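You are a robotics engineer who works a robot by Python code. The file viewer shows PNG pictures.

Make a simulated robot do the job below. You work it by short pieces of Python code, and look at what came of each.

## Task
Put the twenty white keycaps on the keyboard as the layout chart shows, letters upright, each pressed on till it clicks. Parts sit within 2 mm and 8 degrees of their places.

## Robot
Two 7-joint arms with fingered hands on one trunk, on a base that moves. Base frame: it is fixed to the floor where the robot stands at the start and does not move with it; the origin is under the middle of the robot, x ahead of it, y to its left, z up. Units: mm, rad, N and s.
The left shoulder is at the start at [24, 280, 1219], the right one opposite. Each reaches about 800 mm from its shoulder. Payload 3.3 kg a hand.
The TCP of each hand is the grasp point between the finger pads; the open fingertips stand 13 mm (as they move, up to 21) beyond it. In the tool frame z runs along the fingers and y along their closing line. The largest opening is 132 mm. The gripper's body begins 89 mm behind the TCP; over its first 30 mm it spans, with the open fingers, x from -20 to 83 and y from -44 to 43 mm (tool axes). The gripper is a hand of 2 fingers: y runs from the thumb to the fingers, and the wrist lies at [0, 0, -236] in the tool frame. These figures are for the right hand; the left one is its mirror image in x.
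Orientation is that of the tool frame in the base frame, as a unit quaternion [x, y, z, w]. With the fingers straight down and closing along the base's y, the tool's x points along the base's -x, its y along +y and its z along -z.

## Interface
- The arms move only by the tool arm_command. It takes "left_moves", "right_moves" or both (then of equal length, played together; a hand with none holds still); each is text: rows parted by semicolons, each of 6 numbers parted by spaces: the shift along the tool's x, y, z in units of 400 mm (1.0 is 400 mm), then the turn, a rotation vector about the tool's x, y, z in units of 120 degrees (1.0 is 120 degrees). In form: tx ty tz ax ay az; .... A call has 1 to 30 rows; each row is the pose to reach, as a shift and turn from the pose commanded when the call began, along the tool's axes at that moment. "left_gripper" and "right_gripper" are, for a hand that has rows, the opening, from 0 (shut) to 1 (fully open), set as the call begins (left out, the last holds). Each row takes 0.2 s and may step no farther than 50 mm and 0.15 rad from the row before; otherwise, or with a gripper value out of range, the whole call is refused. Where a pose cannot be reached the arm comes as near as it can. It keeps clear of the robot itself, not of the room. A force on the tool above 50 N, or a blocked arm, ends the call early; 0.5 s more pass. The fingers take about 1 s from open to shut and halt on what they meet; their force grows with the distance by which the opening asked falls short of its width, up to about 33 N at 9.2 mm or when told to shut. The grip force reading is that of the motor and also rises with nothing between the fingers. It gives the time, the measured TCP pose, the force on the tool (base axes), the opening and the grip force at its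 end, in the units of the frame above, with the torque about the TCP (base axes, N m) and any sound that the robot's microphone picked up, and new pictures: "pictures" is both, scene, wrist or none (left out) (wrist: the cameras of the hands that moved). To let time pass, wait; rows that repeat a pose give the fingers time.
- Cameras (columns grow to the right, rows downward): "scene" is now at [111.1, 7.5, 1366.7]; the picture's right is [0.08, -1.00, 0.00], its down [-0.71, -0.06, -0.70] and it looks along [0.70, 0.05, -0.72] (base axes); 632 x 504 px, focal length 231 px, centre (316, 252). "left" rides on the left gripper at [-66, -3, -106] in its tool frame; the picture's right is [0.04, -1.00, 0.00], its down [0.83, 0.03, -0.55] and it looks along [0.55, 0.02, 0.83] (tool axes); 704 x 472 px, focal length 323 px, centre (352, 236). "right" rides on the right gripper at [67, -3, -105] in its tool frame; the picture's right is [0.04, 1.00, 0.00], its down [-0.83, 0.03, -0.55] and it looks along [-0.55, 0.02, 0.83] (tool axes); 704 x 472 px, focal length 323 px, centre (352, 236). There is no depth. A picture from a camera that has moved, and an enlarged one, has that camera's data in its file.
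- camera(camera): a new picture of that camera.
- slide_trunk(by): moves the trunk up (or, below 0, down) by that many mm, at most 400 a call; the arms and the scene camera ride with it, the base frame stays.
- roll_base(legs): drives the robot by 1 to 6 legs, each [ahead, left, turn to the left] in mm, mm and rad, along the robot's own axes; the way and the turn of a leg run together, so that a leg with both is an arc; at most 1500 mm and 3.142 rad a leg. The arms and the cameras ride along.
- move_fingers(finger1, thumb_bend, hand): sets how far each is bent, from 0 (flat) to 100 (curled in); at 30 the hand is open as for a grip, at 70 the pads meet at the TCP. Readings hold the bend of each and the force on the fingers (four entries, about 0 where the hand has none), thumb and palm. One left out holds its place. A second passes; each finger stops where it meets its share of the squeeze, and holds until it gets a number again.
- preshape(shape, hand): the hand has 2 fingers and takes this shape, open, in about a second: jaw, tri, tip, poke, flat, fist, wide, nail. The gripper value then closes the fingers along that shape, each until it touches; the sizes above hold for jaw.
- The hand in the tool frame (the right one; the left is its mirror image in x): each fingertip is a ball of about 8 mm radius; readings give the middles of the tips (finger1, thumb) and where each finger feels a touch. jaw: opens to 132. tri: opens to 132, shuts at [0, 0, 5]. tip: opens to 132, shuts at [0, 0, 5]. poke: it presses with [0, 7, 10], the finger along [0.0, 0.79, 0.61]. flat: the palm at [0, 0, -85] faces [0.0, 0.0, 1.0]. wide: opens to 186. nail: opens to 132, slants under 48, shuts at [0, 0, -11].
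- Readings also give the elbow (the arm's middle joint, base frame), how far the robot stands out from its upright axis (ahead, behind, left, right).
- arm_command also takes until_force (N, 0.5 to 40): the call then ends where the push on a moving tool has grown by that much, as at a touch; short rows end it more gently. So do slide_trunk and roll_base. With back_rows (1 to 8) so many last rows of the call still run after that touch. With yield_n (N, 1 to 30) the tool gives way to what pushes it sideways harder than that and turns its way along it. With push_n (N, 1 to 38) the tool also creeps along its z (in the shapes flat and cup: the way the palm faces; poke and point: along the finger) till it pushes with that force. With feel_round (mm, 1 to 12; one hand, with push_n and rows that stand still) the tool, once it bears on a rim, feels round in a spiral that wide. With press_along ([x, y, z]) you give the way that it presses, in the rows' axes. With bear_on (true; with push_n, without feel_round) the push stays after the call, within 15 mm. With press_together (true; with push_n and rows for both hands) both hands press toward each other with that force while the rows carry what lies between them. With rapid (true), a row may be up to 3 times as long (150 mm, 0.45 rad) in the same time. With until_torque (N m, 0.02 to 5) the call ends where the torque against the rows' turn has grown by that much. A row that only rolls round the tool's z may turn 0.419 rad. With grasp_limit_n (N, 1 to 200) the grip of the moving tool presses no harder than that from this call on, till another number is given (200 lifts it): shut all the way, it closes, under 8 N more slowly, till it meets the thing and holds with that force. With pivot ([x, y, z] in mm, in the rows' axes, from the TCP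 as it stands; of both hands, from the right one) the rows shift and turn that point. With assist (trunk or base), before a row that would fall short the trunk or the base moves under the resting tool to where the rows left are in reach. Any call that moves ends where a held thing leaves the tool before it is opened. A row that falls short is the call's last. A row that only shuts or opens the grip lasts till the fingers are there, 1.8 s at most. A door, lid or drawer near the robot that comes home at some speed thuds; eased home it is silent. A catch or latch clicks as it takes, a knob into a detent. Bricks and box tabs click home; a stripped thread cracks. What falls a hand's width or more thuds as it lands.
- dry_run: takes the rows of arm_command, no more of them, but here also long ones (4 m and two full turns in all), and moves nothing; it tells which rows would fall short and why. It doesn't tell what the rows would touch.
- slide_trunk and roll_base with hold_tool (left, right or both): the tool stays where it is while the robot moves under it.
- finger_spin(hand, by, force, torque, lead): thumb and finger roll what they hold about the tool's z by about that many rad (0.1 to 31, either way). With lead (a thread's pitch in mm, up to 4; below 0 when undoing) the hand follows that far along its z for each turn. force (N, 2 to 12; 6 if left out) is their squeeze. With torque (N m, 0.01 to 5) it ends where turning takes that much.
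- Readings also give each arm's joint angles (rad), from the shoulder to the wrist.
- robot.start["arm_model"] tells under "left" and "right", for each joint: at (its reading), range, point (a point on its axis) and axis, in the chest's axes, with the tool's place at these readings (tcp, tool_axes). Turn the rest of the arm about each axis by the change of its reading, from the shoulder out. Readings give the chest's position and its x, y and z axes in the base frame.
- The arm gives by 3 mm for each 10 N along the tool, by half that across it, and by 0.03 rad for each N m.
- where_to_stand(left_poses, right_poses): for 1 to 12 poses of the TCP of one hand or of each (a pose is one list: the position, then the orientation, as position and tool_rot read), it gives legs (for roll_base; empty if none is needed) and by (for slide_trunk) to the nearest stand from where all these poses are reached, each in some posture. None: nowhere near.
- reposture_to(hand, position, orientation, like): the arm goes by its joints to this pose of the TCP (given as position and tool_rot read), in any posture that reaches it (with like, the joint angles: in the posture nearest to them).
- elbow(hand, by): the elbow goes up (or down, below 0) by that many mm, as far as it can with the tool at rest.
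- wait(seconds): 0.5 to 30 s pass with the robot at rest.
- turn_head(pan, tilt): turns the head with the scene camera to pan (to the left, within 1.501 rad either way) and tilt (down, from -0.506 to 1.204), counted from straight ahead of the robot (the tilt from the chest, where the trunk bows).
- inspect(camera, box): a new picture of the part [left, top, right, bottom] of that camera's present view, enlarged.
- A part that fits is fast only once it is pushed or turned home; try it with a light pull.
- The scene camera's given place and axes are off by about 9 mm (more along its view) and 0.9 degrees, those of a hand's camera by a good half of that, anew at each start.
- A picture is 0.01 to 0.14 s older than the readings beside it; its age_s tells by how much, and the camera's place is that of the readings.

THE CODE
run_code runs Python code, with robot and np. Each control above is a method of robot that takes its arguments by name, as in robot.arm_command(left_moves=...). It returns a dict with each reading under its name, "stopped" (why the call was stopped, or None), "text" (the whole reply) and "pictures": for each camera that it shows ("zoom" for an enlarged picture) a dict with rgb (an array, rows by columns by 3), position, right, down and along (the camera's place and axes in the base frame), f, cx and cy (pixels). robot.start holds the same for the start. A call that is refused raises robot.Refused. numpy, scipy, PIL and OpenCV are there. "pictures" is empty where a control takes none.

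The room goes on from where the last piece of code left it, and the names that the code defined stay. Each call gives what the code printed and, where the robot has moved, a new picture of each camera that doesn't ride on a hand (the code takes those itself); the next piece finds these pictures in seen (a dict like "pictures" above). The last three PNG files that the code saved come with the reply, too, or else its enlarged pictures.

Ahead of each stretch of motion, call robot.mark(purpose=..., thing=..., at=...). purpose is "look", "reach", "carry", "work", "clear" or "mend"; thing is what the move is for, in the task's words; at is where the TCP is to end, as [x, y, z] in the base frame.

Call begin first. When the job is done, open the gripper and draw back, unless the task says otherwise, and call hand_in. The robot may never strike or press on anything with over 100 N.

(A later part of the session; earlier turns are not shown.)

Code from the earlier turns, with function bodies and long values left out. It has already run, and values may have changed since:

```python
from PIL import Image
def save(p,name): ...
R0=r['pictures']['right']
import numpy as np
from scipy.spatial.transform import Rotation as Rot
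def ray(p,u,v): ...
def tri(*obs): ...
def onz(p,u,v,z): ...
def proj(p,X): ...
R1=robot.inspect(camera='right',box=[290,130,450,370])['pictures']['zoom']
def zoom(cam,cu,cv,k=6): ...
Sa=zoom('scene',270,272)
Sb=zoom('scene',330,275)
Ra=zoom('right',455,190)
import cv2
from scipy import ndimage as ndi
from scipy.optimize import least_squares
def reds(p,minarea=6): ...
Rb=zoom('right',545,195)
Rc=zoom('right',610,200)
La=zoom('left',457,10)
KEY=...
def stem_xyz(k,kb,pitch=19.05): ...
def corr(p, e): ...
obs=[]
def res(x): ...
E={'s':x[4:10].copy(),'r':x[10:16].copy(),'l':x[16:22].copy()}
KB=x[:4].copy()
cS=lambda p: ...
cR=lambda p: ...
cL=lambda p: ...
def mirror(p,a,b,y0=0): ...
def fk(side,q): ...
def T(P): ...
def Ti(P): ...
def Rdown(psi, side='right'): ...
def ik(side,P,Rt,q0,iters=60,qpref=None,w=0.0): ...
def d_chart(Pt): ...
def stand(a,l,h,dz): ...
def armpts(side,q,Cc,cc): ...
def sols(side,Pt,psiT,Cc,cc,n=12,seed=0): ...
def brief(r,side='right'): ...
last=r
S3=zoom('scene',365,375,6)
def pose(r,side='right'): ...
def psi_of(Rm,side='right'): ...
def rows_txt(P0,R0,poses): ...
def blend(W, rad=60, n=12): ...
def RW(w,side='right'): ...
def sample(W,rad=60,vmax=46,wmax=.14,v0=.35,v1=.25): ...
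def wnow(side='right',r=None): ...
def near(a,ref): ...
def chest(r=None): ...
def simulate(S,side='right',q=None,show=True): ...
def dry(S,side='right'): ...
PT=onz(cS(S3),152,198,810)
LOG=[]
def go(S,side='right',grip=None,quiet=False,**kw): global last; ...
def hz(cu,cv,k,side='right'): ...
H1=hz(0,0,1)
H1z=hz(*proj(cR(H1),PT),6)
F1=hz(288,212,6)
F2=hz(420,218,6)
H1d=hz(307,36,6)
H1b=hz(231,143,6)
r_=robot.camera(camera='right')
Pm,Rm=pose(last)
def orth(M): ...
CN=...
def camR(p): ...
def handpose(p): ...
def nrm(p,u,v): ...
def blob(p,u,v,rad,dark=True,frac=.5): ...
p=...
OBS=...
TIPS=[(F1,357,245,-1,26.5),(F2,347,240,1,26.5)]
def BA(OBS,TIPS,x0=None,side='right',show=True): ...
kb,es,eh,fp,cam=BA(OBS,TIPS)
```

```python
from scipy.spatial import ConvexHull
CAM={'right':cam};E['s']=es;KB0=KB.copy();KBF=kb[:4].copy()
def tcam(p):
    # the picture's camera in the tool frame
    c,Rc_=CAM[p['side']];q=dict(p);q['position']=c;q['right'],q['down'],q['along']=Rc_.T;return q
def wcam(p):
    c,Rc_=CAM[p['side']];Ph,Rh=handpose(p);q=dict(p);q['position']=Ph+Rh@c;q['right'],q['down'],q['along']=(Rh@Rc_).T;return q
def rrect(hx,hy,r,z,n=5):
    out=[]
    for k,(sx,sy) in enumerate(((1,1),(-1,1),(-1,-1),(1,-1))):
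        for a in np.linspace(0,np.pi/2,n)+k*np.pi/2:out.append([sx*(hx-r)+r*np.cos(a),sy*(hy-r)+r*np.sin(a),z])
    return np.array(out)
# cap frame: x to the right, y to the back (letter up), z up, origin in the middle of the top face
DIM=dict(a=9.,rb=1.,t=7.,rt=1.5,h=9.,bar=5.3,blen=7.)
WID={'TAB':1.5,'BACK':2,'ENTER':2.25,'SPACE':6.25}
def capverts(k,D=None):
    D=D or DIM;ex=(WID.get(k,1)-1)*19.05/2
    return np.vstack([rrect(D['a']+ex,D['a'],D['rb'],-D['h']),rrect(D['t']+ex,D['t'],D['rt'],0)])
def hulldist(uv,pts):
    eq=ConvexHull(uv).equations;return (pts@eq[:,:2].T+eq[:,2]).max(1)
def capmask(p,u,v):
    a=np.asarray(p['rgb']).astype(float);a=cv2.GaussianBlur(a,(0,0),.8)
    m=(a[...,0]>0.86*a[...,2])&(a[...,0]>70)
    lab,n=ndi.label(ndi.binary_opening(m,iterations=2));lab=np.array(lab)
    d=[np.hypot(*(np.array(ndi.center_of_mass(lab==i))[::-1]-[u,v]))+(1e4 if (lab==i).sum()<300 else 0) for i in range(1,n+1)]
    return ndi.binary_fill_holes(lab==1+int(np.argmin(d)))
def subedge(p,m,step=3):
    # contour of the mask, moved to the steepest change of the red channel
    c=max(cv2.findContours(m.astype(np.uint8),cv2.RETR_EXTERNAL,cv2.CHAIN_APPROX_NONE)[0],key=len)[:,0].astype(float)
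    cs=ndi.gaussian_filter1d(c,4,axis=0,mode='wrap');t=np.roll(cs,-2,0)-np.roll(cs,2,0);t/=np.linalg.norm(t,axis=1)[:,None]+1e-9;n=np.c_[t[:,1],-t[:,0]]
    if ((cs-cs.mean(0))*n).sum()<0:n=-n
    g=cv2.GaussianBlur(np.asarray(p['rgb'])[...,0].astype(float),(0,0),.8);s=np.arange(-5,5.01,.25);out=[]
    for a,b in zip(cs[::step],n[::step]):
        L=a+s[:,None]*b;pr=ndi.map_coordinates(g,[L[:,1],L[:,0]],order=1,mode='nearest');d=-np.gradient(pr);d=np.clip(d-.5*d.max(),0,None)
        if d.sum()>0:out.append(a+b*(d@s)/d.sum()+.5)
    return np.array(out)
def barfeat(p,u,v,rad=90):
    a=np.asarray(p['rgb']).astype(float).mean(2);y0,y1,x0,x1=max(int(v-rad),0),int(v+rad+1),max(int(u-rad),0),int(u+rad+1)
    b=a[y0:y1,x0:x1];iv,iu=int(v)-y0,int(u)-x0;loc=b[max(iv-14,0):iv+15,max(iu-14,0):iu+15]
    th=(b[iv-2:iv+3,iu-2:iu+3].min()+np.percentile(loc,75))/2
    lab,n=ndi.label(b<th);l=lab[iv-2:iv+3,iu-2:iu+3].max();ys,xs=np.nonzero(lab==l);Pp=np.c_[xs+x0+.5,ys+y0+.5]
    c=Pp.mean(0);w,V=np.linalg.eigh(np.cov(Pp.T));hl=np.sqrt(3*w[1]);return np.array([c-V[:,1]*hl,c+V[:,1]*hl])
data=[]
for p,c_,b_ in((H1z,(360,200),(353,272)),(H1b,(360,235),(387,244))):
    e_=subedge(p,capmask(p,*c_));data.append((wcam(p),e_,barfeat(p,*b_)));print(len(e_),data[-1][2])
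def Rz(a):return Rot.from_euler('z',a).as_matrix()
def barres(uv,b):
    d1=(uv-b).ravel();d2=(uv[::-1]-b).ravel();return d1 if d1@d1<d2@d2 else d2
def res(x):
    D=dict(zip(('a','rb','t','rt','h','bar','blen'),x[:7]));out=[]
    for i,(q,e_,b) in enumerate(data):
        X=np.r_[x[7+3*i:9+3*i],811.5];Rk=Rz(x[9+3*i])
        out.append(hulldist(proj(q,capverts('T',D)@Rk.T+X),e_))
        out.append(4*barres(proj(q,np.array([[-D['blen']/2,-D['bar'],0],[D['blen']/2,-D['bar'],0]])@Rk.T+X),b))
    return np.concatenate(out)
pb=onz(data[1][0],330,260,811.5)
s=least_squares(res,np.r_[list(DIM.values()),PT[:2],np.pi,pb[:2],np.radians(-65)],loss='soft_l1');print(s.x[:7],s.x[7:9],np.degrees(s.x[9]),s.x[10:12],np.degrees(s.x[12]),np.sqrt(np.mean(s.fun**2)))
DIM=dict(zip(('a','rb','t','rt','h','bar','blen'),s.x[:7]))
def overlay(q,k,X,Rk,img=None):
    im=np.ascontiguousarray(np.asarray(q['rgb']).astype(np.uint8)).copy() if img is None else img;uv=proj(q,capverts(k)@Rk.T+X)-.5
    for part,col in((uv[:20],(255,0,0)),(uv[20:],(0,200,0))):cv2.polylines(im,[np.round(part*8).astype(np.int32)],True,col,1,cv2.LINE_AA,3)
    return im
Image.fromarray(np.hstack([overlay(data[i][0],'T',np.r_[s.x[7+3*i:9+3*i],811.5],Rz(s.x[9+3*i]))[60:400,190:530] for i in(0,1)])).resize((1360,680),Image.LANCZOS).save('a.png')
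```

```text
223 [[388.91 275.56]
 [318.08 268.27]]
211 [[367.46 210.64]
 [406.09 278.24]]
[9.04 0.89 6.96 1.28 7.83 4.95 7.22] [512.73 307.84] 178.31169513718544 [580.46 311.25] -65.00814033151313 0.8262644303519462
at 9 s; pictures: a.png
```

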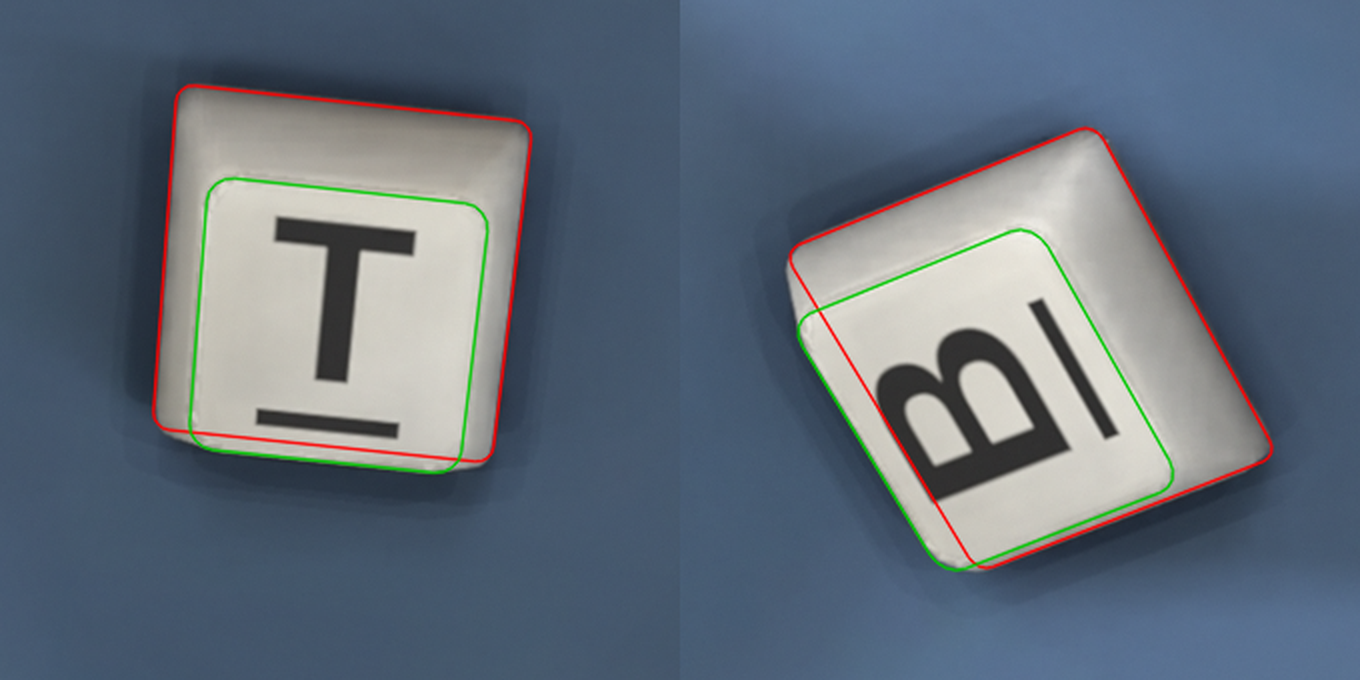

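```python
def kbx(k,dx=0,dy=0,dz=0,kb=None):
    kb=KBF if kb is None else kb;return stem_xyz(k,kb)+Rz(kb[3]-np.pi/2)@np.array([dx,dy,dz])
def findz(q,key,uv,off):
    s=least_squares(lambda z:proj(q,kbx(key,off[0],off[1],z[0]))-uv,[5.]);return round(s.x[0],2),s.fun
Rcw,Rbw,Raw=wcam(Rc),wcam(Rb),wcam(Ra)
print('stem check',proj(Rcw,kbx('TAB')),proj(Rbw,kbx('N')),proj(Raw,kbx('L')))
for q,key,uv in((Rcw,(2,1),(205,393)),(Rcw,(3.75,3),(160,231)),(Rbw,(5.75,3),(388,239)),(Rbw,(8.25,2),(155,287)),(Raw,(10,1),(518,371))):
    b=barfeat(q,*uv,rad=40).mean(0);print(key,b,findz(q,key,b,(0,-DIM['bar'])))
print('housing corner',findz(Rbw,'SPACE',np.array([349,126.]),(-7,-7)),findz(Rbw,'SPACE',np.array([263,172.]),(7,7)))
Image.fromarray(np.hstack([np.asarray(Rb['rgb'])[100:200,250:370],np.asarray(La['rgb'])[10:110,285:405]])).resize((1440,600),Image.LANCZOS).save('a.png')
```

```text
stem check [277.34 408.3 ] [209.77 227.16] [515.71 306.5 ]
(2, 1) [207.82 392.18] (np.float64(5.08), array([ 1.44, -1.69]))
(3.75, 3) [160.25 231.46] (np.float64(5.14), array([ 1.51, -1.98]))
(5.75, 3) [390.25 240.42] (np.float64(5.15), array([ 1.61, -1.9 ]))
(8.25, 2) [152.28 289.8 ] (np.float64(5.29), array([ 1.42, -1.28]))
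(10, 1) [520.68 375.34] (np.float64(5.49), array([ 1.1 , -0.78]))
housing corner (np.float64(-5.29), array([ 2.  , -2.56])) (np.float64(-5.68), array([-0.78,  0.87]))
at 9 s; pictures: a.png
```

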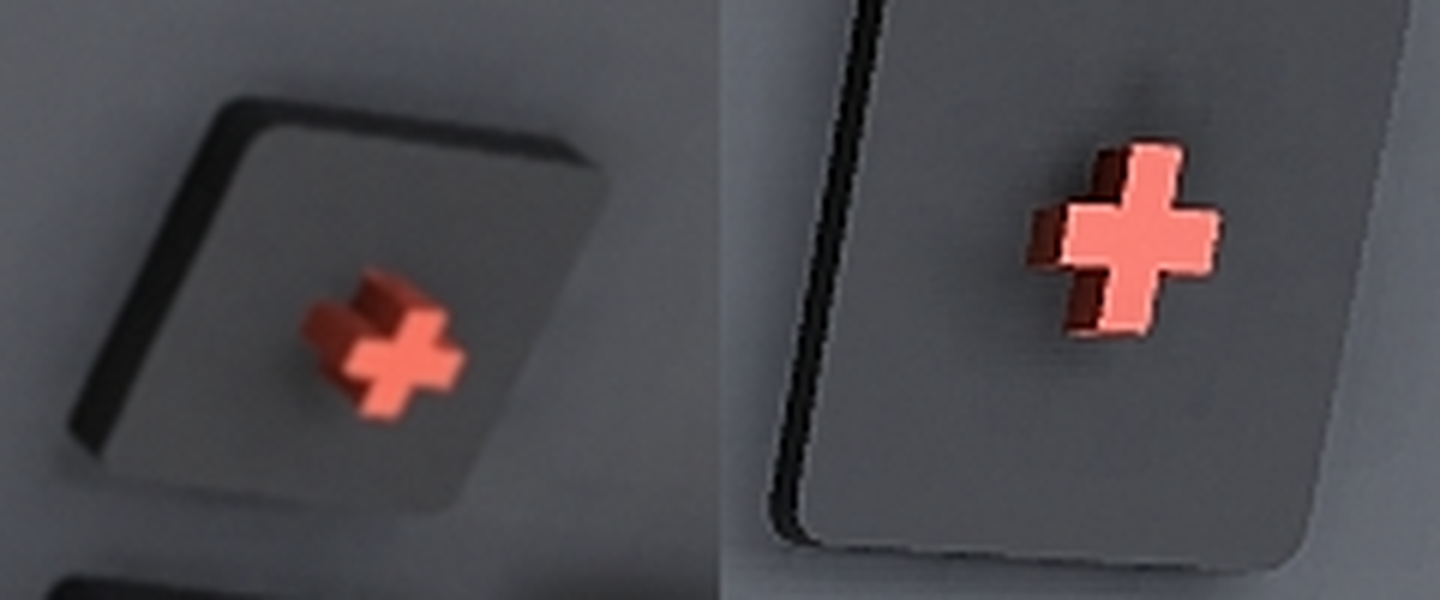

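```python
ZTOP=811.8
def fitcap(p,k,guess,bar=None,z=None,freez=False,edges=None):
    # cap flat on the table; guess: x,y,yaw in the base frame
    q=wcam(p);z=ZTOP if z is None else z
    c_=proj(q,[guess[0],guess[1],z-3]);e_=subedge(p,capmask(p,*c_)) if edges is None else edges
    V=capverts(k)
    def res(x):return hulldist(proj(q,V@Rz(x[2]).T+[x[0],x[1],x[3] if freez else z]),e_)
    s=least_squares(res,list(guess)+([z] if freez else []),loss='cauchy',f_scale=1.,x_scale=[1,1,.1]+([1] if freez else []))
    return s.x,np.median(np.abs(s.fun)),overlay(q,k,np.r_[s.x[:2],s.x[3] if freez else z],Rz(s.x[2]))
def wbest(p):
    Ph,Rh=handpose(p);return Ph,Rh
def go2(W,p=None,side='right',grip=None,rad=60,vmax=46,v0=.35,v1=.25,hold=0,**kw):
    # path from the best estimate of the present pose through the waypoints W
    global last
    P0,R0=handpose(p) if p is not None else pose(last,side)
    w0=wnow(side,{side+'_position':P0,side+'_tool_rot':Rot.from_matrix(R0).as_quat()});W=np.array(W,float)
    w0[3]=near(w0[3],kw.pop('psi0',W[0][3]))
    S=sample(np.vstack([w0,W]),rad=rad,vmax=vmax,v0=v0,v1=v1)
    if hold:S=np.vstack([S]+[S[-1:]]*hold)
    a={side+'_moves':rows_txt(P0,R0,[(w[:3],RW(w,side)) for w in S])}
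    if grip is not None:a[side+'_gripper']=float(grip)
    r=robot.arm_command(**a,**kw);last=r;LOG.append(r);brief(r,side);w=wnow(side)
    print('    n',len(S),'err',w[:3]-S[-1][:3],np.degrees([near(w[3],S[-1][3])-S[-1][3],w[4]-S[-1][4],w[5]-S[-1][5]]),'q',np.array(r[side+'_joint angles']),'elbow',T(r[side+'_elbow']))
    return r
xT,rms,im=fitcap(H1z,'T',[512.7,307.8,np.radians(178.3)]);print(xT,np.degrees(xT[2]),rms)
psi=xT[2]+np.pi/2
r=go2([[xT[0],xT[1],ZTOP+8.2,psi,0,0]],p=H1z,grip=28/132,vmax=30)
H2=hz(*proj(tcam(H1z|{'f':323.4,'cx':352,'cy':236}),[0,0,8]),4);save(H2,'a.png')
x2,rms,im=fitcap(H2,'T',xT);Ph,Rh=handpose(H2);print(x2,np.degrees(x2[2]),rms,'in tool',Rh.T@(np.r_[x2[:2],ZTOP]-Ph))
x2,rms,im=fitcap(H2,'T',xT,freez=True);print(x2,np.degrees(x2[2]),rms,'in tool',Rh.T@(x2[[0,1,3]]-Ph));Image.fromarray(im).save('b.png');print(last['right_fingertips'])
```

```text
[512.68 307.74   3.11] 178.361804942062 0.604688056015334
t 10.2 stop None pos [513.3 308.5 817.6] T [-25.08 209.19 817.6 ] F [-0.5, 0.8, 0.2] open 28.1 grip 0.0
    ["right joints allow a turn about the tool's z of: [3.665, -1.396]"]
    n 5 err [ 0.62  0.76 -2.4 ] [ 0.5  -0.24 -0.08] q [ 1.16 -0.18 -2.13  1.07 -0.96 -0.14  0.55] elbow [  63.83   72.22 1244.8 ]
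[512.4  308.12   3.12] 178.9071438442523 0.8022333237859129 in tool [-0.22  0.05  6.15]
[512.31 308.82   3.12 810.46] 178.5255601176908 0.35878382430661304 in tool [-0.92  0.16  7.48]
[[-0.5, 21.7, 5.2], [-0.1, -23.2, 4.8]]
at 10 s; pictures: scene, a.png, b.png
```

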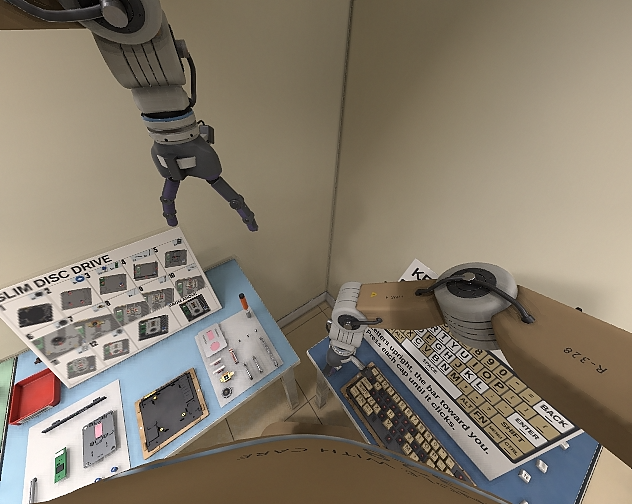

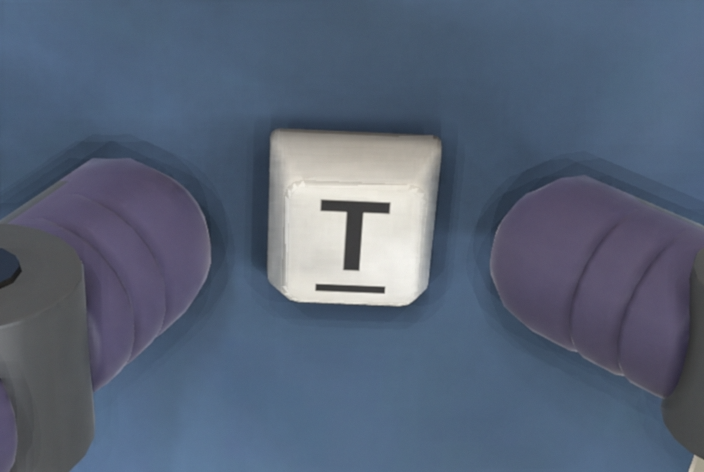

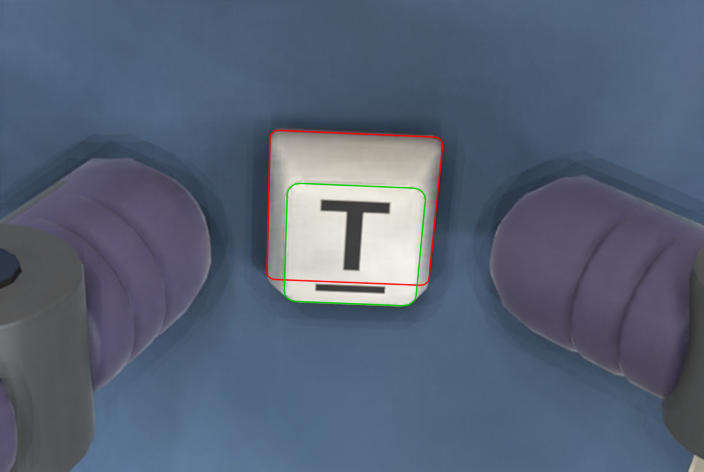

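```python
def relmove(rows,side='right',grip=None,**kw):
    # rows: shifts (mm) and turns (deg) in the tool frame from the commanded pose
    global last
    txt='; '.join(' '.join('%.6f'%v for v in np.r_[np.array(w[:3])/400,np.array(list(w[3:])+[0]*(6-len(w)))/120]) for w in rows)
    a={side+'_moves':txt}
    if grip is not None:a[side+'_gripper']=float(grip)
    r=robot.arm_command(**a,**kw);last=r;LOG.append(r);brief(r,side);return r
r=relmove([[0,0,0]],grip=0,grasp_limit_n=7)
print(r['right_fingertips'],r['right_finger forces'],r['right_bend'])
H3=hz(352,222,5);save(H3,'a.png')
```

```text
t 11.5 stop None pos [512.9 308.1 818.9] T [-25.43 208.75 818.9 ] F [-1.3, 0.6, 2.0] open 9.4 grip 5.5
    ["right joints allow a turn about the tool's z of: [3.665, -1.396]"]
[[0.2, 7.2, 2.4], [-0.6, -8.9, 2.7]] [1.9, 0.1, 0.0, 0.0, 2.9, 0.0] [71.0, 67.0]
at 12 s; pictures: scene, a.png
```

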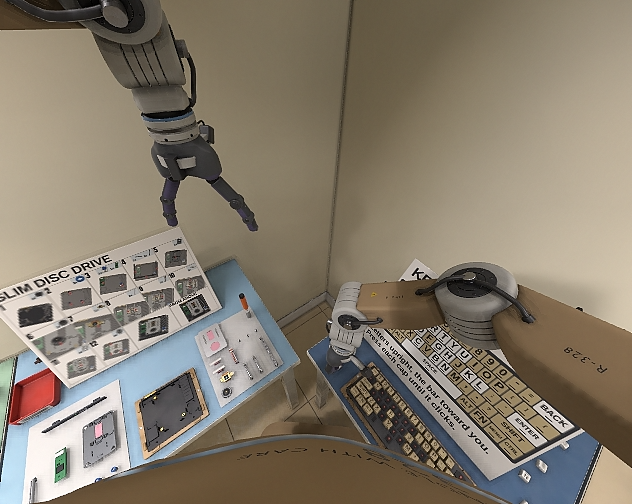

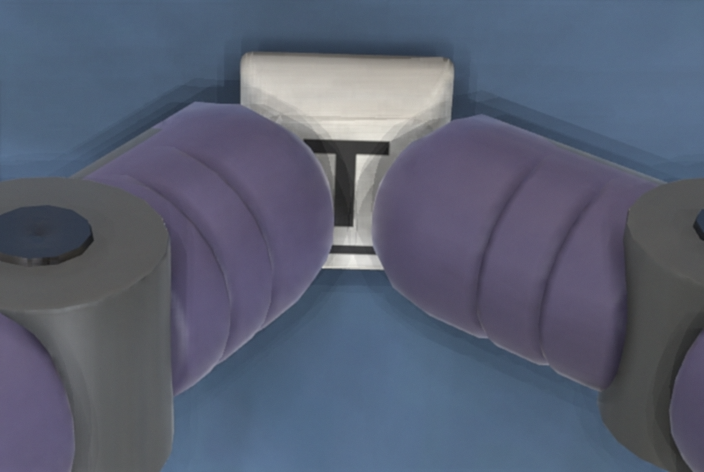

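```python
TIPS=[(F1,348,248,-1,26.35),(F2,357,245,1,26.35),(H2,211-87,250,-1,22.5),(H2,490+87,262,1,22.5)]
OBS.append(('r2',H2,'_Tbar',*barfeat(H2,350,289).mean(0),.5))
kb,es,eh,fp,cam=BA(OBS,TIPS);print(cam[0])
CAM['right']=cam;E['s']=es;KBF=kb[:4].copy();ZTOP=(fp['_Tbar'][2]+fp['_Bbar'][2])/2
for p in(H1z,H2):
    x2,rms,im=fitcap(p,'T',xT,freez=True);Ph,Rh=handpose(p);print(x2,np.degrees(x2[2]),rms,'in tool',Rh.T@(x2[[0,1,3]]-Ph))
```

```text
kb [520.08  96.96 828.34] -5.492928248730904 19.03294467478868 sd [0.65 0.62 1.29]
scene [-1.27  3.01 -7.99] [-1.11  0.81 -0.24]
hand [-2.56  2.39  0.89] [ 0.26  0.64 -0.03] sd [0.38 0.49 1.05] [0.19 0.13 0.16]
rms 0.3732200885844732 tips [ 0.14  0.71 -0.38 -0.07  0.01 -0.62  0.21  0.06] pose noise 0.09577053450710846 0.024606933092956546
{'_Bbar': array([ 36.9 , 217.26, 808.99]), '_Tbar': array([-26.28, 214.48, 809.2 ]), '_dotL': array([  1.94, 154.33, 808.21]), '_dotR': array([   3.19, -155.46,  808.32])}
[  64.01   -5.06 -105.98]
[512.51 309.01   3.12 808.39] 178.4787461134687 0.6924304391704368 in tool [-0.33 -5.39 85.51]
[512.22 309.82   3.12 807.96] 178.66096951059023 0.36103711357144874 in tool [-1.92  0.26  9.99]
at 12 s; pictures: none, as the robot has not moved
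```

```python
robot.mark(purpose='mend',thing='keycap T',at=[512.3,309.5,815])
r=relmove([[0,0,0],[-.6,0,1],[-1.2,0,2.8]],grip=25/132)
H4=hz(352,222,5)
ZTOP=808.6
x2,rms,im=fitcap(H4,'T',xT,freez=True);Ph,Rh=handpose(H4);print(x2,np.degrees(x2[2]),rms,'in tool',Rh.T@(x2[[0,1,3]]-Ph));Image.fromarray(im).save('b.png');print(last['right_fingertips'],last['right_finger forces'])
```

```text
t 13.2 stop None pos [514.3 309.5 816.4] T [-24.18 210.28 816.4 ] F [0.3, 0.0, 0.1] open 23.8 grip 0.1
    ["right joints allow a turn about the tool's z of: [3.665, -1.222]"]
[515.09 310.     3.13 807.89] 179.12571523297785 0.48347243327410183 in tool [-0.83 -1.15  8.42]
[[0.5, 20.2, 6.1], [0.0, -21.4, 4.3]] [0.1, 0.0, 0.0, 0.0, 0.0, 0.0]
at 13 s; pictures: scene, b.png
```

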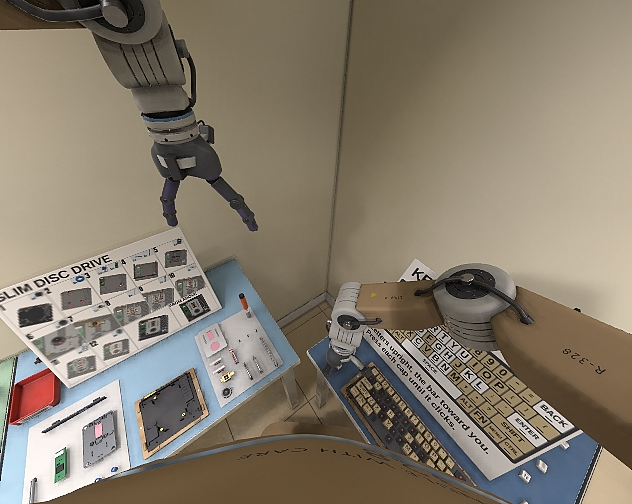

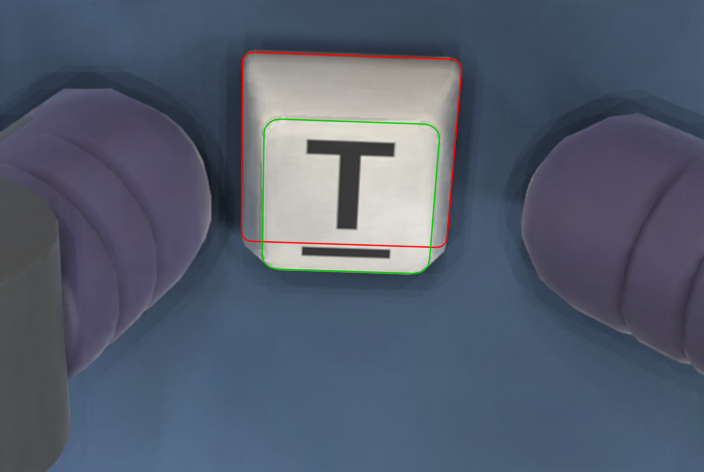

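```python
r=relmove([[-.3,-.5*min(i,2),.8*i] for i in range(1,8)],until_force=2)
print(last['right_fingertips'],last['right_finger forces'])
H5=hz(352,222,5)
x2,rms,im=fitcap(H5,'T',x2[:3],freez=True);Ph,Rh=handpose(H5);print(x2,np.degrees(x2[2]),rms,'in tool',Rh.T@(x2[[0,1,3]]-Ph),Ph);Image.fromarray(im).save('b.png')
```

```text
t 14.2 stop stopped in row 3 (right hand): the force on the tool changed by as much as was asked; the commanded pose now lies on the row's line, as far along as the tool got pos [515.4 309.2 814.2] T [-23.06 210.09 814.2 ] F [-0.4, 0.2, -0.6] open 26.3 grip 0.0
    ["right joints allow a turn about the tool's z of: [3.665, -1.222]", "stopped in row 3 (right hand): the force on the tool changed by as much as was asked; the commanded pose now lies on the row's line, as far along as the tool got"]
[[0.5, 20.2, 6.1], [-0.3, -21.2, 3.8]] [0.6, 0.0, 0.0, 0.1, 0.0, 0.1]
[514.56 309.2    3.12 807.74] 178.98761660086575 0.4647355571630243 in tool [ 0.22 -0.1   6.72] [514.45 309.45 814.46]
at 14 s; pictures: scene, b.png
```

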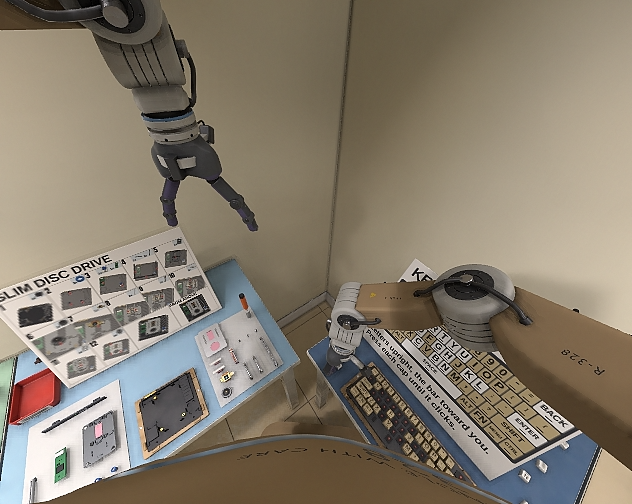

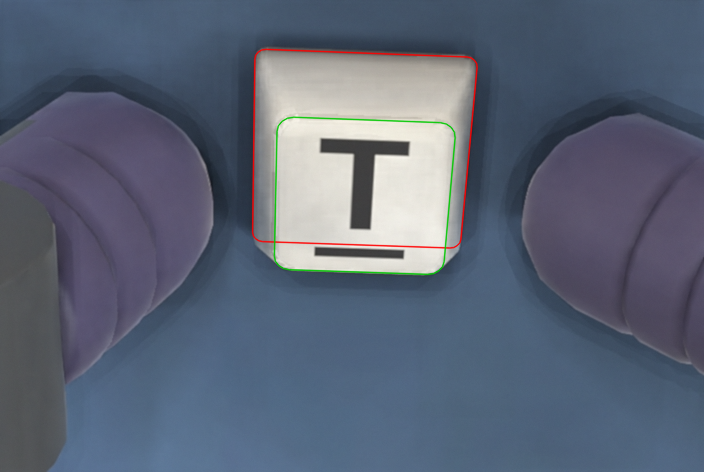

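```python
ZT=800.;ZTOP=807.8
r=relmove([[0,0,0]],grip=0,grasp_limit_n=6)
print(r['right_fingertips'],r['right_finger forces'],r['right_bend'])
H3=hz(352,222,5);save(H3,'a.png')
```

```text
t 15.4 stop None pos [515.6 309.2 814.3] T [-22.86 210.11 814.3 ] F [-0.2, 0.0, 0.1] open 10.8 grip 5.7
    ["right joints allow a turn about the tool's z of: [3.665, -1.222]"]
[[0.3, 12.2, 5.3], [-0.6, -12.8, 4.2]] [5.3, 0.1, 0.0, 0.0, 5.2, 0.0] [67.0, 66.0]
at 15 s; pictures: scene, a.png
```

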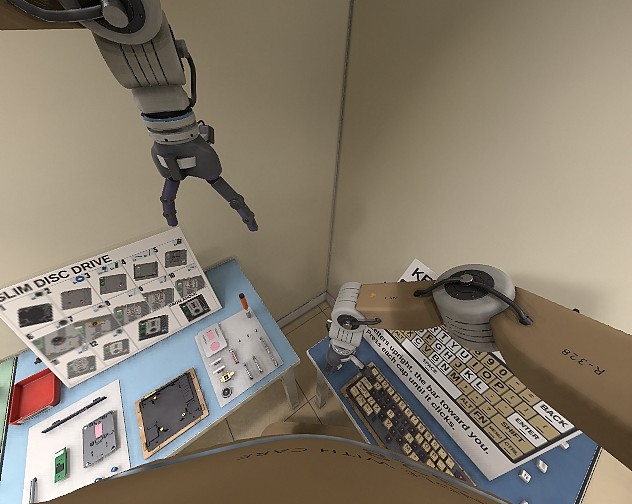

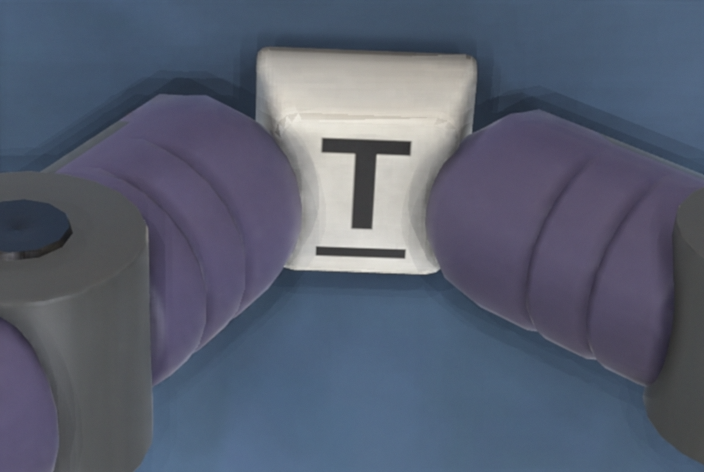

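```python
Pk=kbx('T');w=wnow()
robot.mark(purpose='carry',thing='keycap T',at=[float(Pk[0]),float(Pk[1]),840])
psiK=KBF[3]+2*np.pi
r=go2([[w[0],w[1],875,np.radians(272),0,0],[Pk[0],Pk[1],875,psiK-.05,0,0],[Pk[0],Pk[1],853,psiK,0,0]],p=H3,rad=35)
print(r['right_fingertips'],r['right_finger forces'])
H6=hz(0,0,1);save(H6,'a.png');H6z=hz(352,200,3);save(H6z,'b.png');H6c=hz(352,222,6);save(H6c,'c.png')
```

```text
t 18.5 stop stopped in row 14 (right hand): the held thing left the tool; the commanded pose is now the measured one pos [540.4 130.8 870.1] T [ 19.49  35.05 870.1 ] F [0.6, -0.3, 0.8] open 0.0 grip 5.9
    ["right joints allow a turn about the tool's z of: [3.665, -2.443]", 'stopped in row 14 (right hand): the held thing left the tool; the commanded pose is now the measured one']
    n 14 err [-1.38  7.22 17.1 ] [-6.44  0.39  0.42] q [ 1.29  0.36 -2.2   2.04 -0.99 -0.56 -0.56] elbow [ 192.05  -18.52 1273.9 ]
[[0.0, 6.7, 6.7], [-0.6, -8.1, 4.9]] [0.0, 0.0, 0.0, 0.0, 0.0, 0.0]
at 19 s; pictures: scene, a.png, b.png, c.png
```

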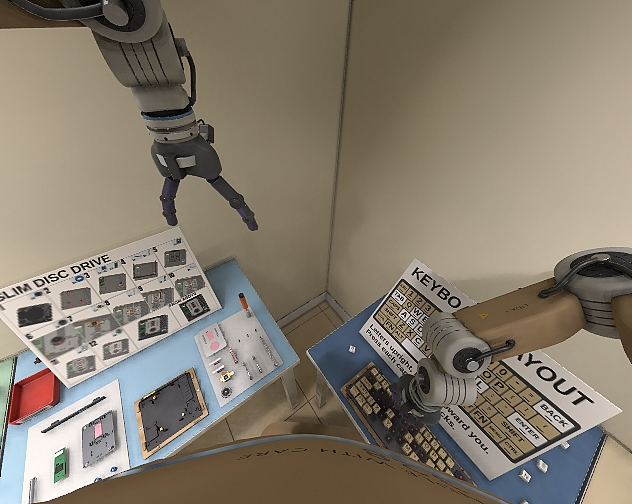

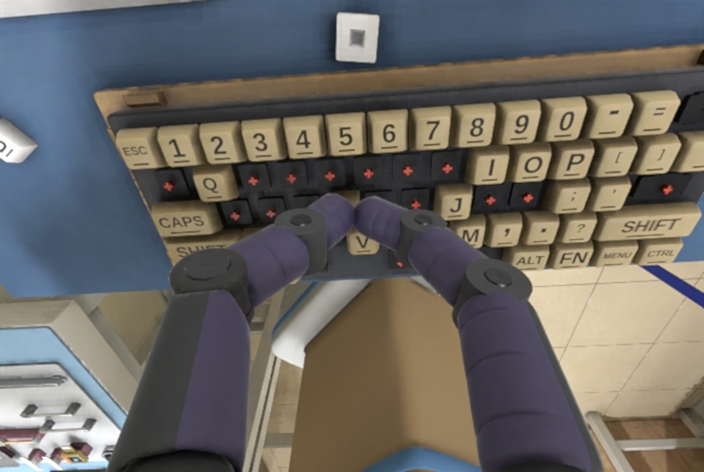

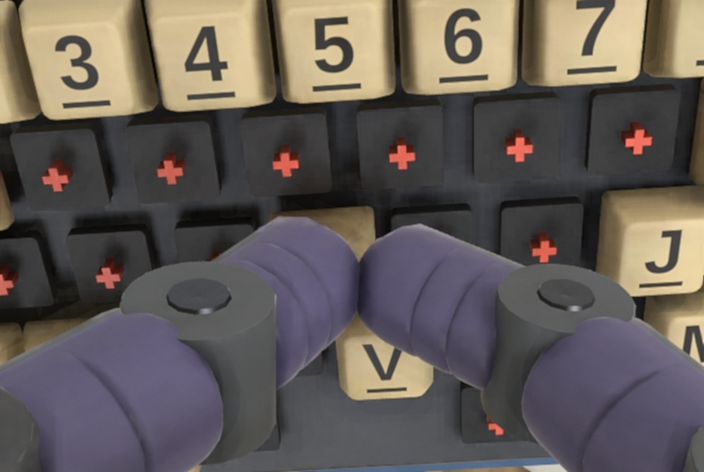

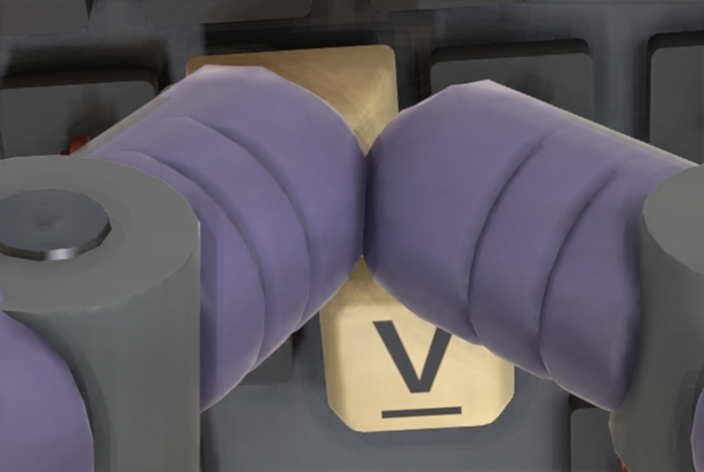

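```python
U1=hz(357,40,6);save(U1,'a.png')
K1=hz(290,165,4);K2=hz(430,165,4);K3=hz(190,180,4);K4=hz(520,190,4);K5=hz(620,180,4)
save(K1,'b.png')
q=wcam(U1);print(T(onz(q,352,230,807.8)))
for l in LOG[-1]['text'].split('\n'):print(l)
```

```text
[ 76.86  30.71 807.8 ]
time: 18.5
left_position: [389.6, 559.1, 1248.8]
left_tool_rot: [-0.378, 0.926, -0.001, 0.0]
left_ft_force: [-1.0, -0.1, 0.7]
left_ft_torque: [-0.06, -0.04, 0.0]
left_opening: 131.8
left_finger_force: 0.1
left_shape: jaw
left_bend: [30.0, 30.0]
left_finger forces: [0.0, 0.0, 0.0, 0.1, 0.0, 0.1]
left_fingertips: [[-0.3, 73.8, 5.2], [-0.3, -75.5, 4.8]]
left_joint angles: [2.281, 0.351, -1.983, 1.548, -1.461, 0.66, -2.047]
left_elbow: [175.6, 541.6, 1543.5]
right_position: [540.4, 130.8, 870.1]
right_tool_rot: [0.995, -0.104, -0.004, -0.003]
right_ft_force: [0.6, -0.3, 0.8]
right_ft_torque: [0.01, -0.04, -0.02]
right_opening: 0.0
right_finger_force: 5.9
right_shape: jaw
right_bend: [70.0, 70.0]
right_finger forces: [0.0, 0.0, 0.0, 0.0, 0.0, 0.0]
right_fingertips: [[0.0, 6.7, 6.7], [-0.6, -8.1, 4.9]]
right_joint angles: [1.293, 0.361, -2.204, 2.04, -0.988, -0.555, -0.56]
right_elbow: [706.8, 60.4, 1273.9]
right joints allow a turn about the tool's z of: [3.665, -2.443]
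trunk travel left (down, up): [-649.0, 112.0]
robot x, y, heading: [249.2, 117.4, 0.776]
stands out: [499.0, 289.0, 428.0, 429.0]
chest position: [253.9, 122.7, 1365.8]
chest axes: [[0.7133, 0.7009, -0.0058], [-0.7009, 0.7133, -0.0005], [0.0038, 0.0044, 1.0]]
head pan, tilt: [0.079, 0.796]
stopped in row 14 (right hand): the held thing left the tool; the commanded pose is now the measured one
at 19 s; pictures: a.png, b.png
```

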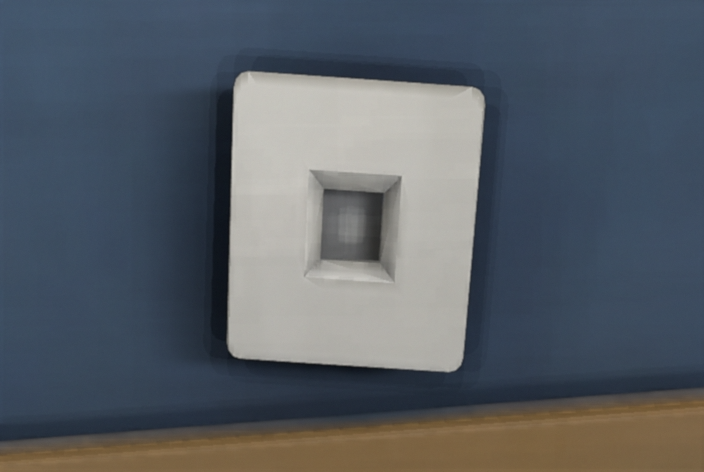

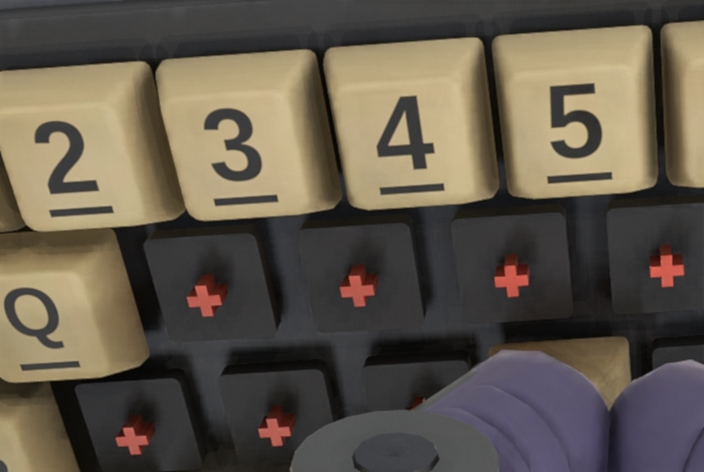

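```python
FIX=[(u+.5,0) for u in range(13)]+[(u,1) for u in(2,9,10,11,12,13)]+[(u,2) for u in(5.25,8.25,11.25,12.25)]+[(u,3) for u in(2.75,3.75,5.75,8.75,9.75,10.75,11.75)]+[(u,4) for u in(.625,1.875,3.125,10.625,11.875,13.125,14.375)]
DONE=[]
def patch(q,X,Rk,hw,hh,ppm=10,ch=None):
    xs=np.arange(-hw*ppm,hw*ppm+1)/ppm;ys=-np.arange(-hh*ppm,hh*ppm+1)/ppm
    G=X+xs[None,:,None]*Rk[:,0]+ys[:,None,None]*Rk[:,1];uv=proj(q,G).astype(np.float32)-.5
    h,w=q['rgb'].shape[:2];ok=(uv[...,0]>=0)&(uv[...,0]<=w-1)&(uv[...,1]>=0)&(uv[...,1]<=h-1)
    return cv2.remap(np.ascontiguousarray(q['rgb']).astype(np.float32),uv[...,0],uv[...,1],cv2.INTER_LINEAR,borderMode=cv2.BORDER_REPLICATE),ok,xs,ys
def findbar(q,X,Rk,srch=2.5,L=7.2):
    im,ok,xs,ys=patch(q,X,Rk,L/2+1.4+srch,1.2+srch);g=im[...,0]
    tx=np.arange(-round((L/2+1.2)*10),round((L/2+1.2)*10)+1)/10;ty=np.arange(-10,11)/10
    tp=cv2.GaussianBlur(1-((np.abs(tx)[None]<=L/2)&(np.abs(ty)[:,None]<=.35)).astype(np.float32),(0,0),1.2)
    m=cv2.matchTemplate(g,tp,cv2.TM_CCOEFF_NORMED);i,j=np.unravel_index(m.argmax(),m.shape)
    if not ok[i:i+len(ty),j:j+len(tx)].all() or m[i,j]<.75:return None
    b=g[i:i+len(ty),j:j+len(tx)];hi=np.percentile(b,70);wgt=np.clip((hi*.85-b)/(hi*.85-np.percentile(b,8)*1.3),0,1)
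    x=(wgt.sum(0)@xs[j:j+len(tx)])/wgt.sum();y=(wgt.sum(1)@ys[i:i+len(ty)])/wgt.sum()
    if abs((wgt.max(0)>.5).sum()/10-L)>.8:return None
    return proj(q,X+x*Rk[:,0]+y*Rk[:,1]),m[i,j]
def findstem(q,X,Rk,srch=2.5):
    im,ok,xs,ys=patch(q,X,Rk,2.8+srch,2.8+srch);g=np.clip(im[...,0]+0*im[...,1],0,None)*(im[...,0]>1.3*im[...,1])
    g=g**2/255
    t=np.arange(-27,28)/10;A,B=np.abs(t)[None],np.abs(t)[:,None]
    tp=cv2.GaussianBlur((((A<=2)&(B<=.62))|((B<=2)&(A<=.62))).astype(np.float32),(0,0),1.2)
    m=cv2.matchTemplate(g.astype(np.float32),tp,cv2.TM_CCOEFF_NORMED);i,j=np.unravel_index(m.argmax(),m.shape)
    if not ok[i:i+55,j:j+55].all() or m[i,j]<.85 or i in(0,m.shape[0]-1) or j in(0,m.shape[1]-1):return None
    di=.5*(m[i-1,j]-m[i+1,j])/(m[i-1,j]-2*m[i,j]+m[i+1,j]);dj=.5*(m[i,j-1]-m[i,j+1])/(m[i,j-1]-2*m[i,j]+m[i,j+1])
    return proj(q,X+(xs[j+27]+dj/10)*Rk[:,0]+(ys[i+27]-di/10)*Rk[:,1]),m[i,j]
GEO=dict(top=5.2,bar=4.95,stem=.8)   # heights over the keyboard's reference level
def kloc(key,kind):
    u,row=KEY[key] if isinstance(key,str) else key
    return np.array([(u-7.5)*19.05,(2-row)*19.05-(GEO['bar'] if kind=='b' else 0),GEO['top'] if kind=='b' else GEO['stem'] if kind=='s' else 0])
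def kfeats(q,X0,Rk,srch=2.5):
    out=[];h,w=q['rgb'].shape[:2]
    for key,kind in [(k,'b') for k in FIX+[d for d in DONE if d not in WID]]+[(k,'s') for k in KEY if k not in DONE]:
        X=X0+Rk@kloc(key,kind);uv=proj(q,X)
        if (X-q['position'])@q['along']<20 or not(0<uv[0]<w and 0<uv[1]<h):continue
        f=(findbar if kind=='b' else findstem)(q,X,Rk,srch)
        if f is not None:out.append((key,kind,f[0],f[1]))
    return out
RK=lambda:Rz(KBF[3]-np.pi/2)
FE=[]
for v,p in [('r3',k) for k in(K1,K2,K3,K4,K5)]+[('r0',k) for k in(Ra,Rb,Rc)]:
    q=wcam(p);f=kfeats(q,KBF[:3],RK());FE+=[(v,p,a,b,c) for a,b,c,d in f]
    print(v,[(a,b,np.round(c-proj(q,KBF[:3]+RK()@kloc(a,b)),0).tolist(),round(float(d),2)) for a,b,c,d in f])
```

```text
r3 [((2.5, 0), 'b', [0.0, 2.0], 0.99), ((3.5, 0), 'b', [-1.0, 2.0], 0.97), ((4.5, 0), 'b', [-2.0, 2.0], 0.98), ((5.5, 0), 'b', [-3.0, 2.0], 0.98), ((2, 1), 'b', [0.0, 2.0], 0.98), ('W', 's', [1.0, -1.0], 0.98), ('E', 's', [0.0, -1.0], 0.98), ('R', 's', [-1.0, -2.0], 0.98), ('T', 's', [-3.0, -2.0], 0.99), ('A', 's', [3.0, -2.0], 0.99), ('S', 's', [1.0, -2.0], 0.98)]
r3 [((6.5, 0), 'b', [-3.0, 1.0], 0.98), ((7.5, 0), 'b', [-4.0, 1.0], 0.98), ((8.5, 0), 'b', [-5.0, 1.0], 0.98), ((9, 1), 'b', [-4.0, -0.0], 0.98), ((8.25, 2), 'b', [-4.0, -1.0], 0.98), ('T', 's', [-3.0, -2.0], 0.99), ('Y', 's', [-4.0, -2.0], 0.99), ('U', 's', [-5.0, -2.0], 0.99), ('H', 's', [-4.0, -3.0], 0.99), ('K', 's', [-6.0, -4.0], 0.99)]
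r3 [((0.5, 0), 'b', [2.0, 3.0], 0.98), ((1.5, 0), 'b', [1.0, 3.0], 0.98), ((2.5, 0), 'b', [0.0, 3.0], 0.99), ((3.5, 0), 'b', [-1.0, 2.0], 0.97), ((2, 1), 'b', [0.0, 2.0], 0.98), ('TAB', 's', [5.0, -1.0], 0.98), ('W', 's', [1.0, -1.0], 0.98), ('A', 's', [3.0, -2.0], 0.99), ('S', 's', [1.0, -2.0], 0.99)]
r3 [((8.5, 0), 'b', [-5.0, 1.0], 0.98), ((9.5, 0), 'b', [-5.0, 0.0], 0.98), ((10.5, 0), 'b', [-5.0, -0.0], 0.97), ((9, 1), 'b', [-4.0, -0.0], 0.98), ((10, 1), 'b', [-4.0, -1.0], 0.99), ((11, 1), 'b', [-5.0, -1.0], 0.98), ((8.25, 2), 'b', [-4.0, -1.0], 0.98), ((11.25, 2), 'b', [-5.0, -2.0], 0.99), ((9.75, 3), 'b', [-3.0, -2.0], 0.99), ((10.75, 3), 'b', [-4.0, -2.0], 0.98), ((11.75, 3), 'b', [-4.0, -2.0], 0.99), ('U', 's', [-5.0, -2.0], 0.99), ('K', 's', [-6.0, -4.0], 0.99), ('L', 's', [-6.0, -4.0], 0.99)]
r3 [((10.5, 0), 'b', [-5.0, -0.0], 0.97), ((11.5, 0), 'b', [-6.0, -1.0], 0.98), ((12.5, 0), 'b', [-6.0, -1.0], 0.97), ((11, 1), 'b', [-5.0, -1.0], 0.98), ((12, 1), 'b', [-5.0, -1.0], 0.99), ((13, 1), 'b', [-5.0, -1.0], 0.98), ((11.25, 2), 'b', [-5.0, -2.0], 0.99), ((12.25, 2), 'b', [-5.0, -2.0], 0.99), ('ENTER', 's', [-9.0, -5.0], 0.99)]
r0 [((8.5, 0), 'b', [-2.0, 1.0], 0.98), ((9.5, 0), 'b', [-2.0, 1.0], 0.98), ((10.5, 0), 'b', [-2.0, 1.0], 0.98), ((11.5, 0), 'b', [-2.0, 1.0], 0.98), ((12.5, 0), 'b', [-1.0, 1.0], 0.98), ((9, 1), 'b', [-2.0, 2.0], 0.98), ((10, 1), 'b', [-2.0, 2.0], 0.98), ((11, 1), 'b', [-1.0, 2.0], 0.98), ((12, 1), 'b', [-1.0, 2.0], 0.98), ((13, 1), 'b', [-1.0, 2.0], 0.97), ((11.25, 2), 'b', [-2.0, 2.0], 0.98), ((12.25, 2), 'b', [-1.0, 2.0], 0.98), ((9.75, 3), 'b', [-2.0, 2.0], 0.98), ((10.75, 3), 'b', [-2.0, 2.0], 0.98), ((11.75, 3), 'b', [-2.0, 2.0], 0.98), ('BACK', 's', [-2.0, -1.0], 0.97), ('U', 's', [-3.0, -0.0], 0.97), ('K', 's', [-3.0, 0.0], 0.97),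 ('L', 's', [-3.0, 0.0], 0.97), ('ENTER', 's', [-2.0, 0.0], 0.98)]
r0 [((7.5, 0), 'b', [-2.0, 1.0], 0.98), ((8.5, 0), 'b', [-2.0, 1.0], 0.98), ((2, 1), 'b', [-2.0, 2.0], 0.98), ((9, 1), 'b', [-2.0, 2.0], 0.98), ((8.25, 2), 'b', [-2.0, 2.0], 0.99), ((2.75, 3), 'b', [-2.0, 2.0], 0.98), ((3.75, 3), 'b', [-2.0, 2.0], 0.99), ((5.75, 3), 'b', [-2.0, 2.0], 0.99), ((8.75, 3), 'b', [-2.0, 2.0], 0.98), ((9.75, 3), 'b', [-2.0, 2.0], 0.98), ('TAB', 's', [-4.0, 0.0], 0.96), ('W', 's', [-4.0, 0.0], 0.96), ('U', 's', [-3.0, -0.0], 0.97), ('A', 's', [-4.0, 0.0], 0.96), ('S', 's', [-4.0, 0.0], 0.97), ('D', 's', [-4.0, 0.0], 0.96), ('H', 's', [-3.0, 0.0], 0.97), ('K', 's', [-3.0, 0.0], 0.97), ('C', 's', [-4.0, 1.0], 0.97), ('B', 's', [-4.0, 1.0], 0.97), ('N', 's', [-3.0, 1.0], 0.97), ('SPACE', 's', [-4.0, 1.0], 0.97)]
r0 [((2, 1), 'b', [-2.0, 2.0], 0.98), ((2.75, 3), 'b', [-2.0, 2.0], 0.98), ((3.75, 3), 'b', [-2.0, 2.0], 0.98), ('TAB', 's', [-4.0, 0.0], 0.96), ('W', 's', [-4.0, 0.0], 0.96), ('A', 's', [-4.0, 0.0], 0.96), ('S', 's', [-4.0, 0.0], 0.97), ('D', 's', [-4.0, 0.0], 0.97), ('C', 's', [-4.0, 1.0], 0.97)]
at 19 s; pictures: none, as the robot has not moved
```

```python
def BA2(FE,PTS,TIPS,side='right',show=True,fixkb=False,zpts={}):
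    O=[(v,p,(k,kind),uv[0],uv[1],.6) for v,p,k,kind,uv in FE]+PTS
    views=sorted({o[0] for o in O});free=sorted({o[2] for o in O if isinstance(o[2],str)})
    vp={o[0]:o[1] for o in O};base={v:handpose(vp[v]) for v in views};nv=len(views)
    N=np.array([nrm(o[1],o[3],o[4]) for o in O]);sg=np.array([o[5]/o[1]['f'] for o in O]);vi=np.array([views.index(o[0]) for o in O])
    isf=np.array([isinstance(o[2],str) for o in O]);fi=np.array([free.index(o[2]) if f else 0 for o,f in zip(O,isf)])
    L=np.array([np.zeros(3) if f else kloc(o[2][0],'c') for o,f in zip(O,isf)]);isb=np.array([(not f) and o[2][1]=='b' for o,f in zip(O,isf)])
    c0_,Rc0=CN[side];Pb=np.array([base[v][0] for v in views]);Rb_=np.array([base[v][1] for v in views])
    def res(x):
        kb,g,eh,pn=x[:4],x[4:8],x[8:14],x[14:14+6*nv].reshape(nv,6);fpv=x[14+6*nv:].reshape(-1,3)
        ch=c0_+Rc0@eh[:3];Rh=Rc0@Rot.from_rotvec(eh[3:]).as_matrix()
        R_=Rb_@Rot.from_rotvec(pn[:,3:]).as_matrix();Pc=Pb+pn[:,:3]+R_@ch;Rcm=R_@Rh
        X=(L+np.where(isb[:,None],[0,-g[1],g[0]],[0,0,GEO['stem']]))@Rz(kb[3]-np.pi/2).T+kb[:3]
        if len(free):X=np.where(isf[:,None],fpv[fi],X)
        Y=np.einsum('ni,nij->nj',X-Pc[vi],Rcm[vi]);n=Y[:,:2]/Y[:,2:];n=n*(1+g[2]+g[3]*(n**2).sum(1,keepdims=True))
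        r=[((n-N)/sg[:,None]).ravel(),eh[:3]/3,eh[3:]/np.radians(.35),(pn[:,:3]/.45).ravel(),(pn[:,3:]/np.radians(.1)).ravel(),g[2:]/1e-5]
        r+=[[(fpv[free.index(k)][2]-z)/.5] for k,z in zpts.items()]
        if fixkb:r+=[(kb-KBF)/[.3,.3,.3,.001],(g[:2]-[GEO['top'],GEO['bar']])/.02]
        for p,u,v,s_,y in TIPS:
            Y=(np.array([0,s_*y,5.])-ch)@Rh;r.append((Y[:2]/Y[2]-nrm(p,u,v))*p['f']/8)
        return np.concatenate(r)
    x=np.r_[KBF,GEO['top'],GEO['bar'],0,0,np.zeros(6+6*nv),np.ravel([fp[f] for f in free])]
    s=least_squares(res,x,x_scale='jac',loss='soft_l1',f_scale=2);x=s.x;sd=np.sqrt(np.diag(np.linalg.inv(s.jac.T@s.jac)));eh=x[8:14]
    cam=(c0_+Rc0@eh[:3],Rc0@Rot.from_rotvec(eh[3:]).as_matrix());pn=x[14:14+6*nv].reshape(nv,6)
    if show:
        print('kb',x[:3],np.degrees(x[3]),'sd',sd[:3],'top,bar',x[4:6]);print('cam',cam[0],np.degrees(eh[3:]),'sd',sd[8:11],np.degrees(sd[11:14]))
        print('rms',np.sqrt(np.mean(s.fun[:2*len(O)]**2))*.6,'tips',s.fun[-2*len(TIPS):] if TIPS else '','pose noise',pn[:,:3].std(),np.degrees(pn[:,3:].std()))
    return x[:4],x[4:6],cam
PTS=[o for o in OBS if o[0][0]=='r' and o[2] in('_Tbar','_Bbar')]
Bz=hz(8,142,6)
kb,g,cam=BA2(FE,PTS,TIPS,zpts={'_Tbar':808,'_Bbar':808})
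CAM['right']=cam;KBF=kb.copy();GEO['top'],GEO['bar']=g
```

```text
kb [520.3   97.03 827.34] -5.329014636344003 sd [0.31 0.31 0.54] top,bar [5.96 4.96]
cam [  64.66   -4.95 -106.1 ] [ 0.09  0.61 -0.13] sd [0.3  0.37 0.57] [0.08 0.09 0.11]
rms 0.11053978936180374 tips [ 0.14  0.68 -0.59  0.25  0.01 -0.36 -0.03  0.24] pose noise 0.14961214135157058 0.03620820808249983
at 19 s; pictures: 088_zoom.png
```

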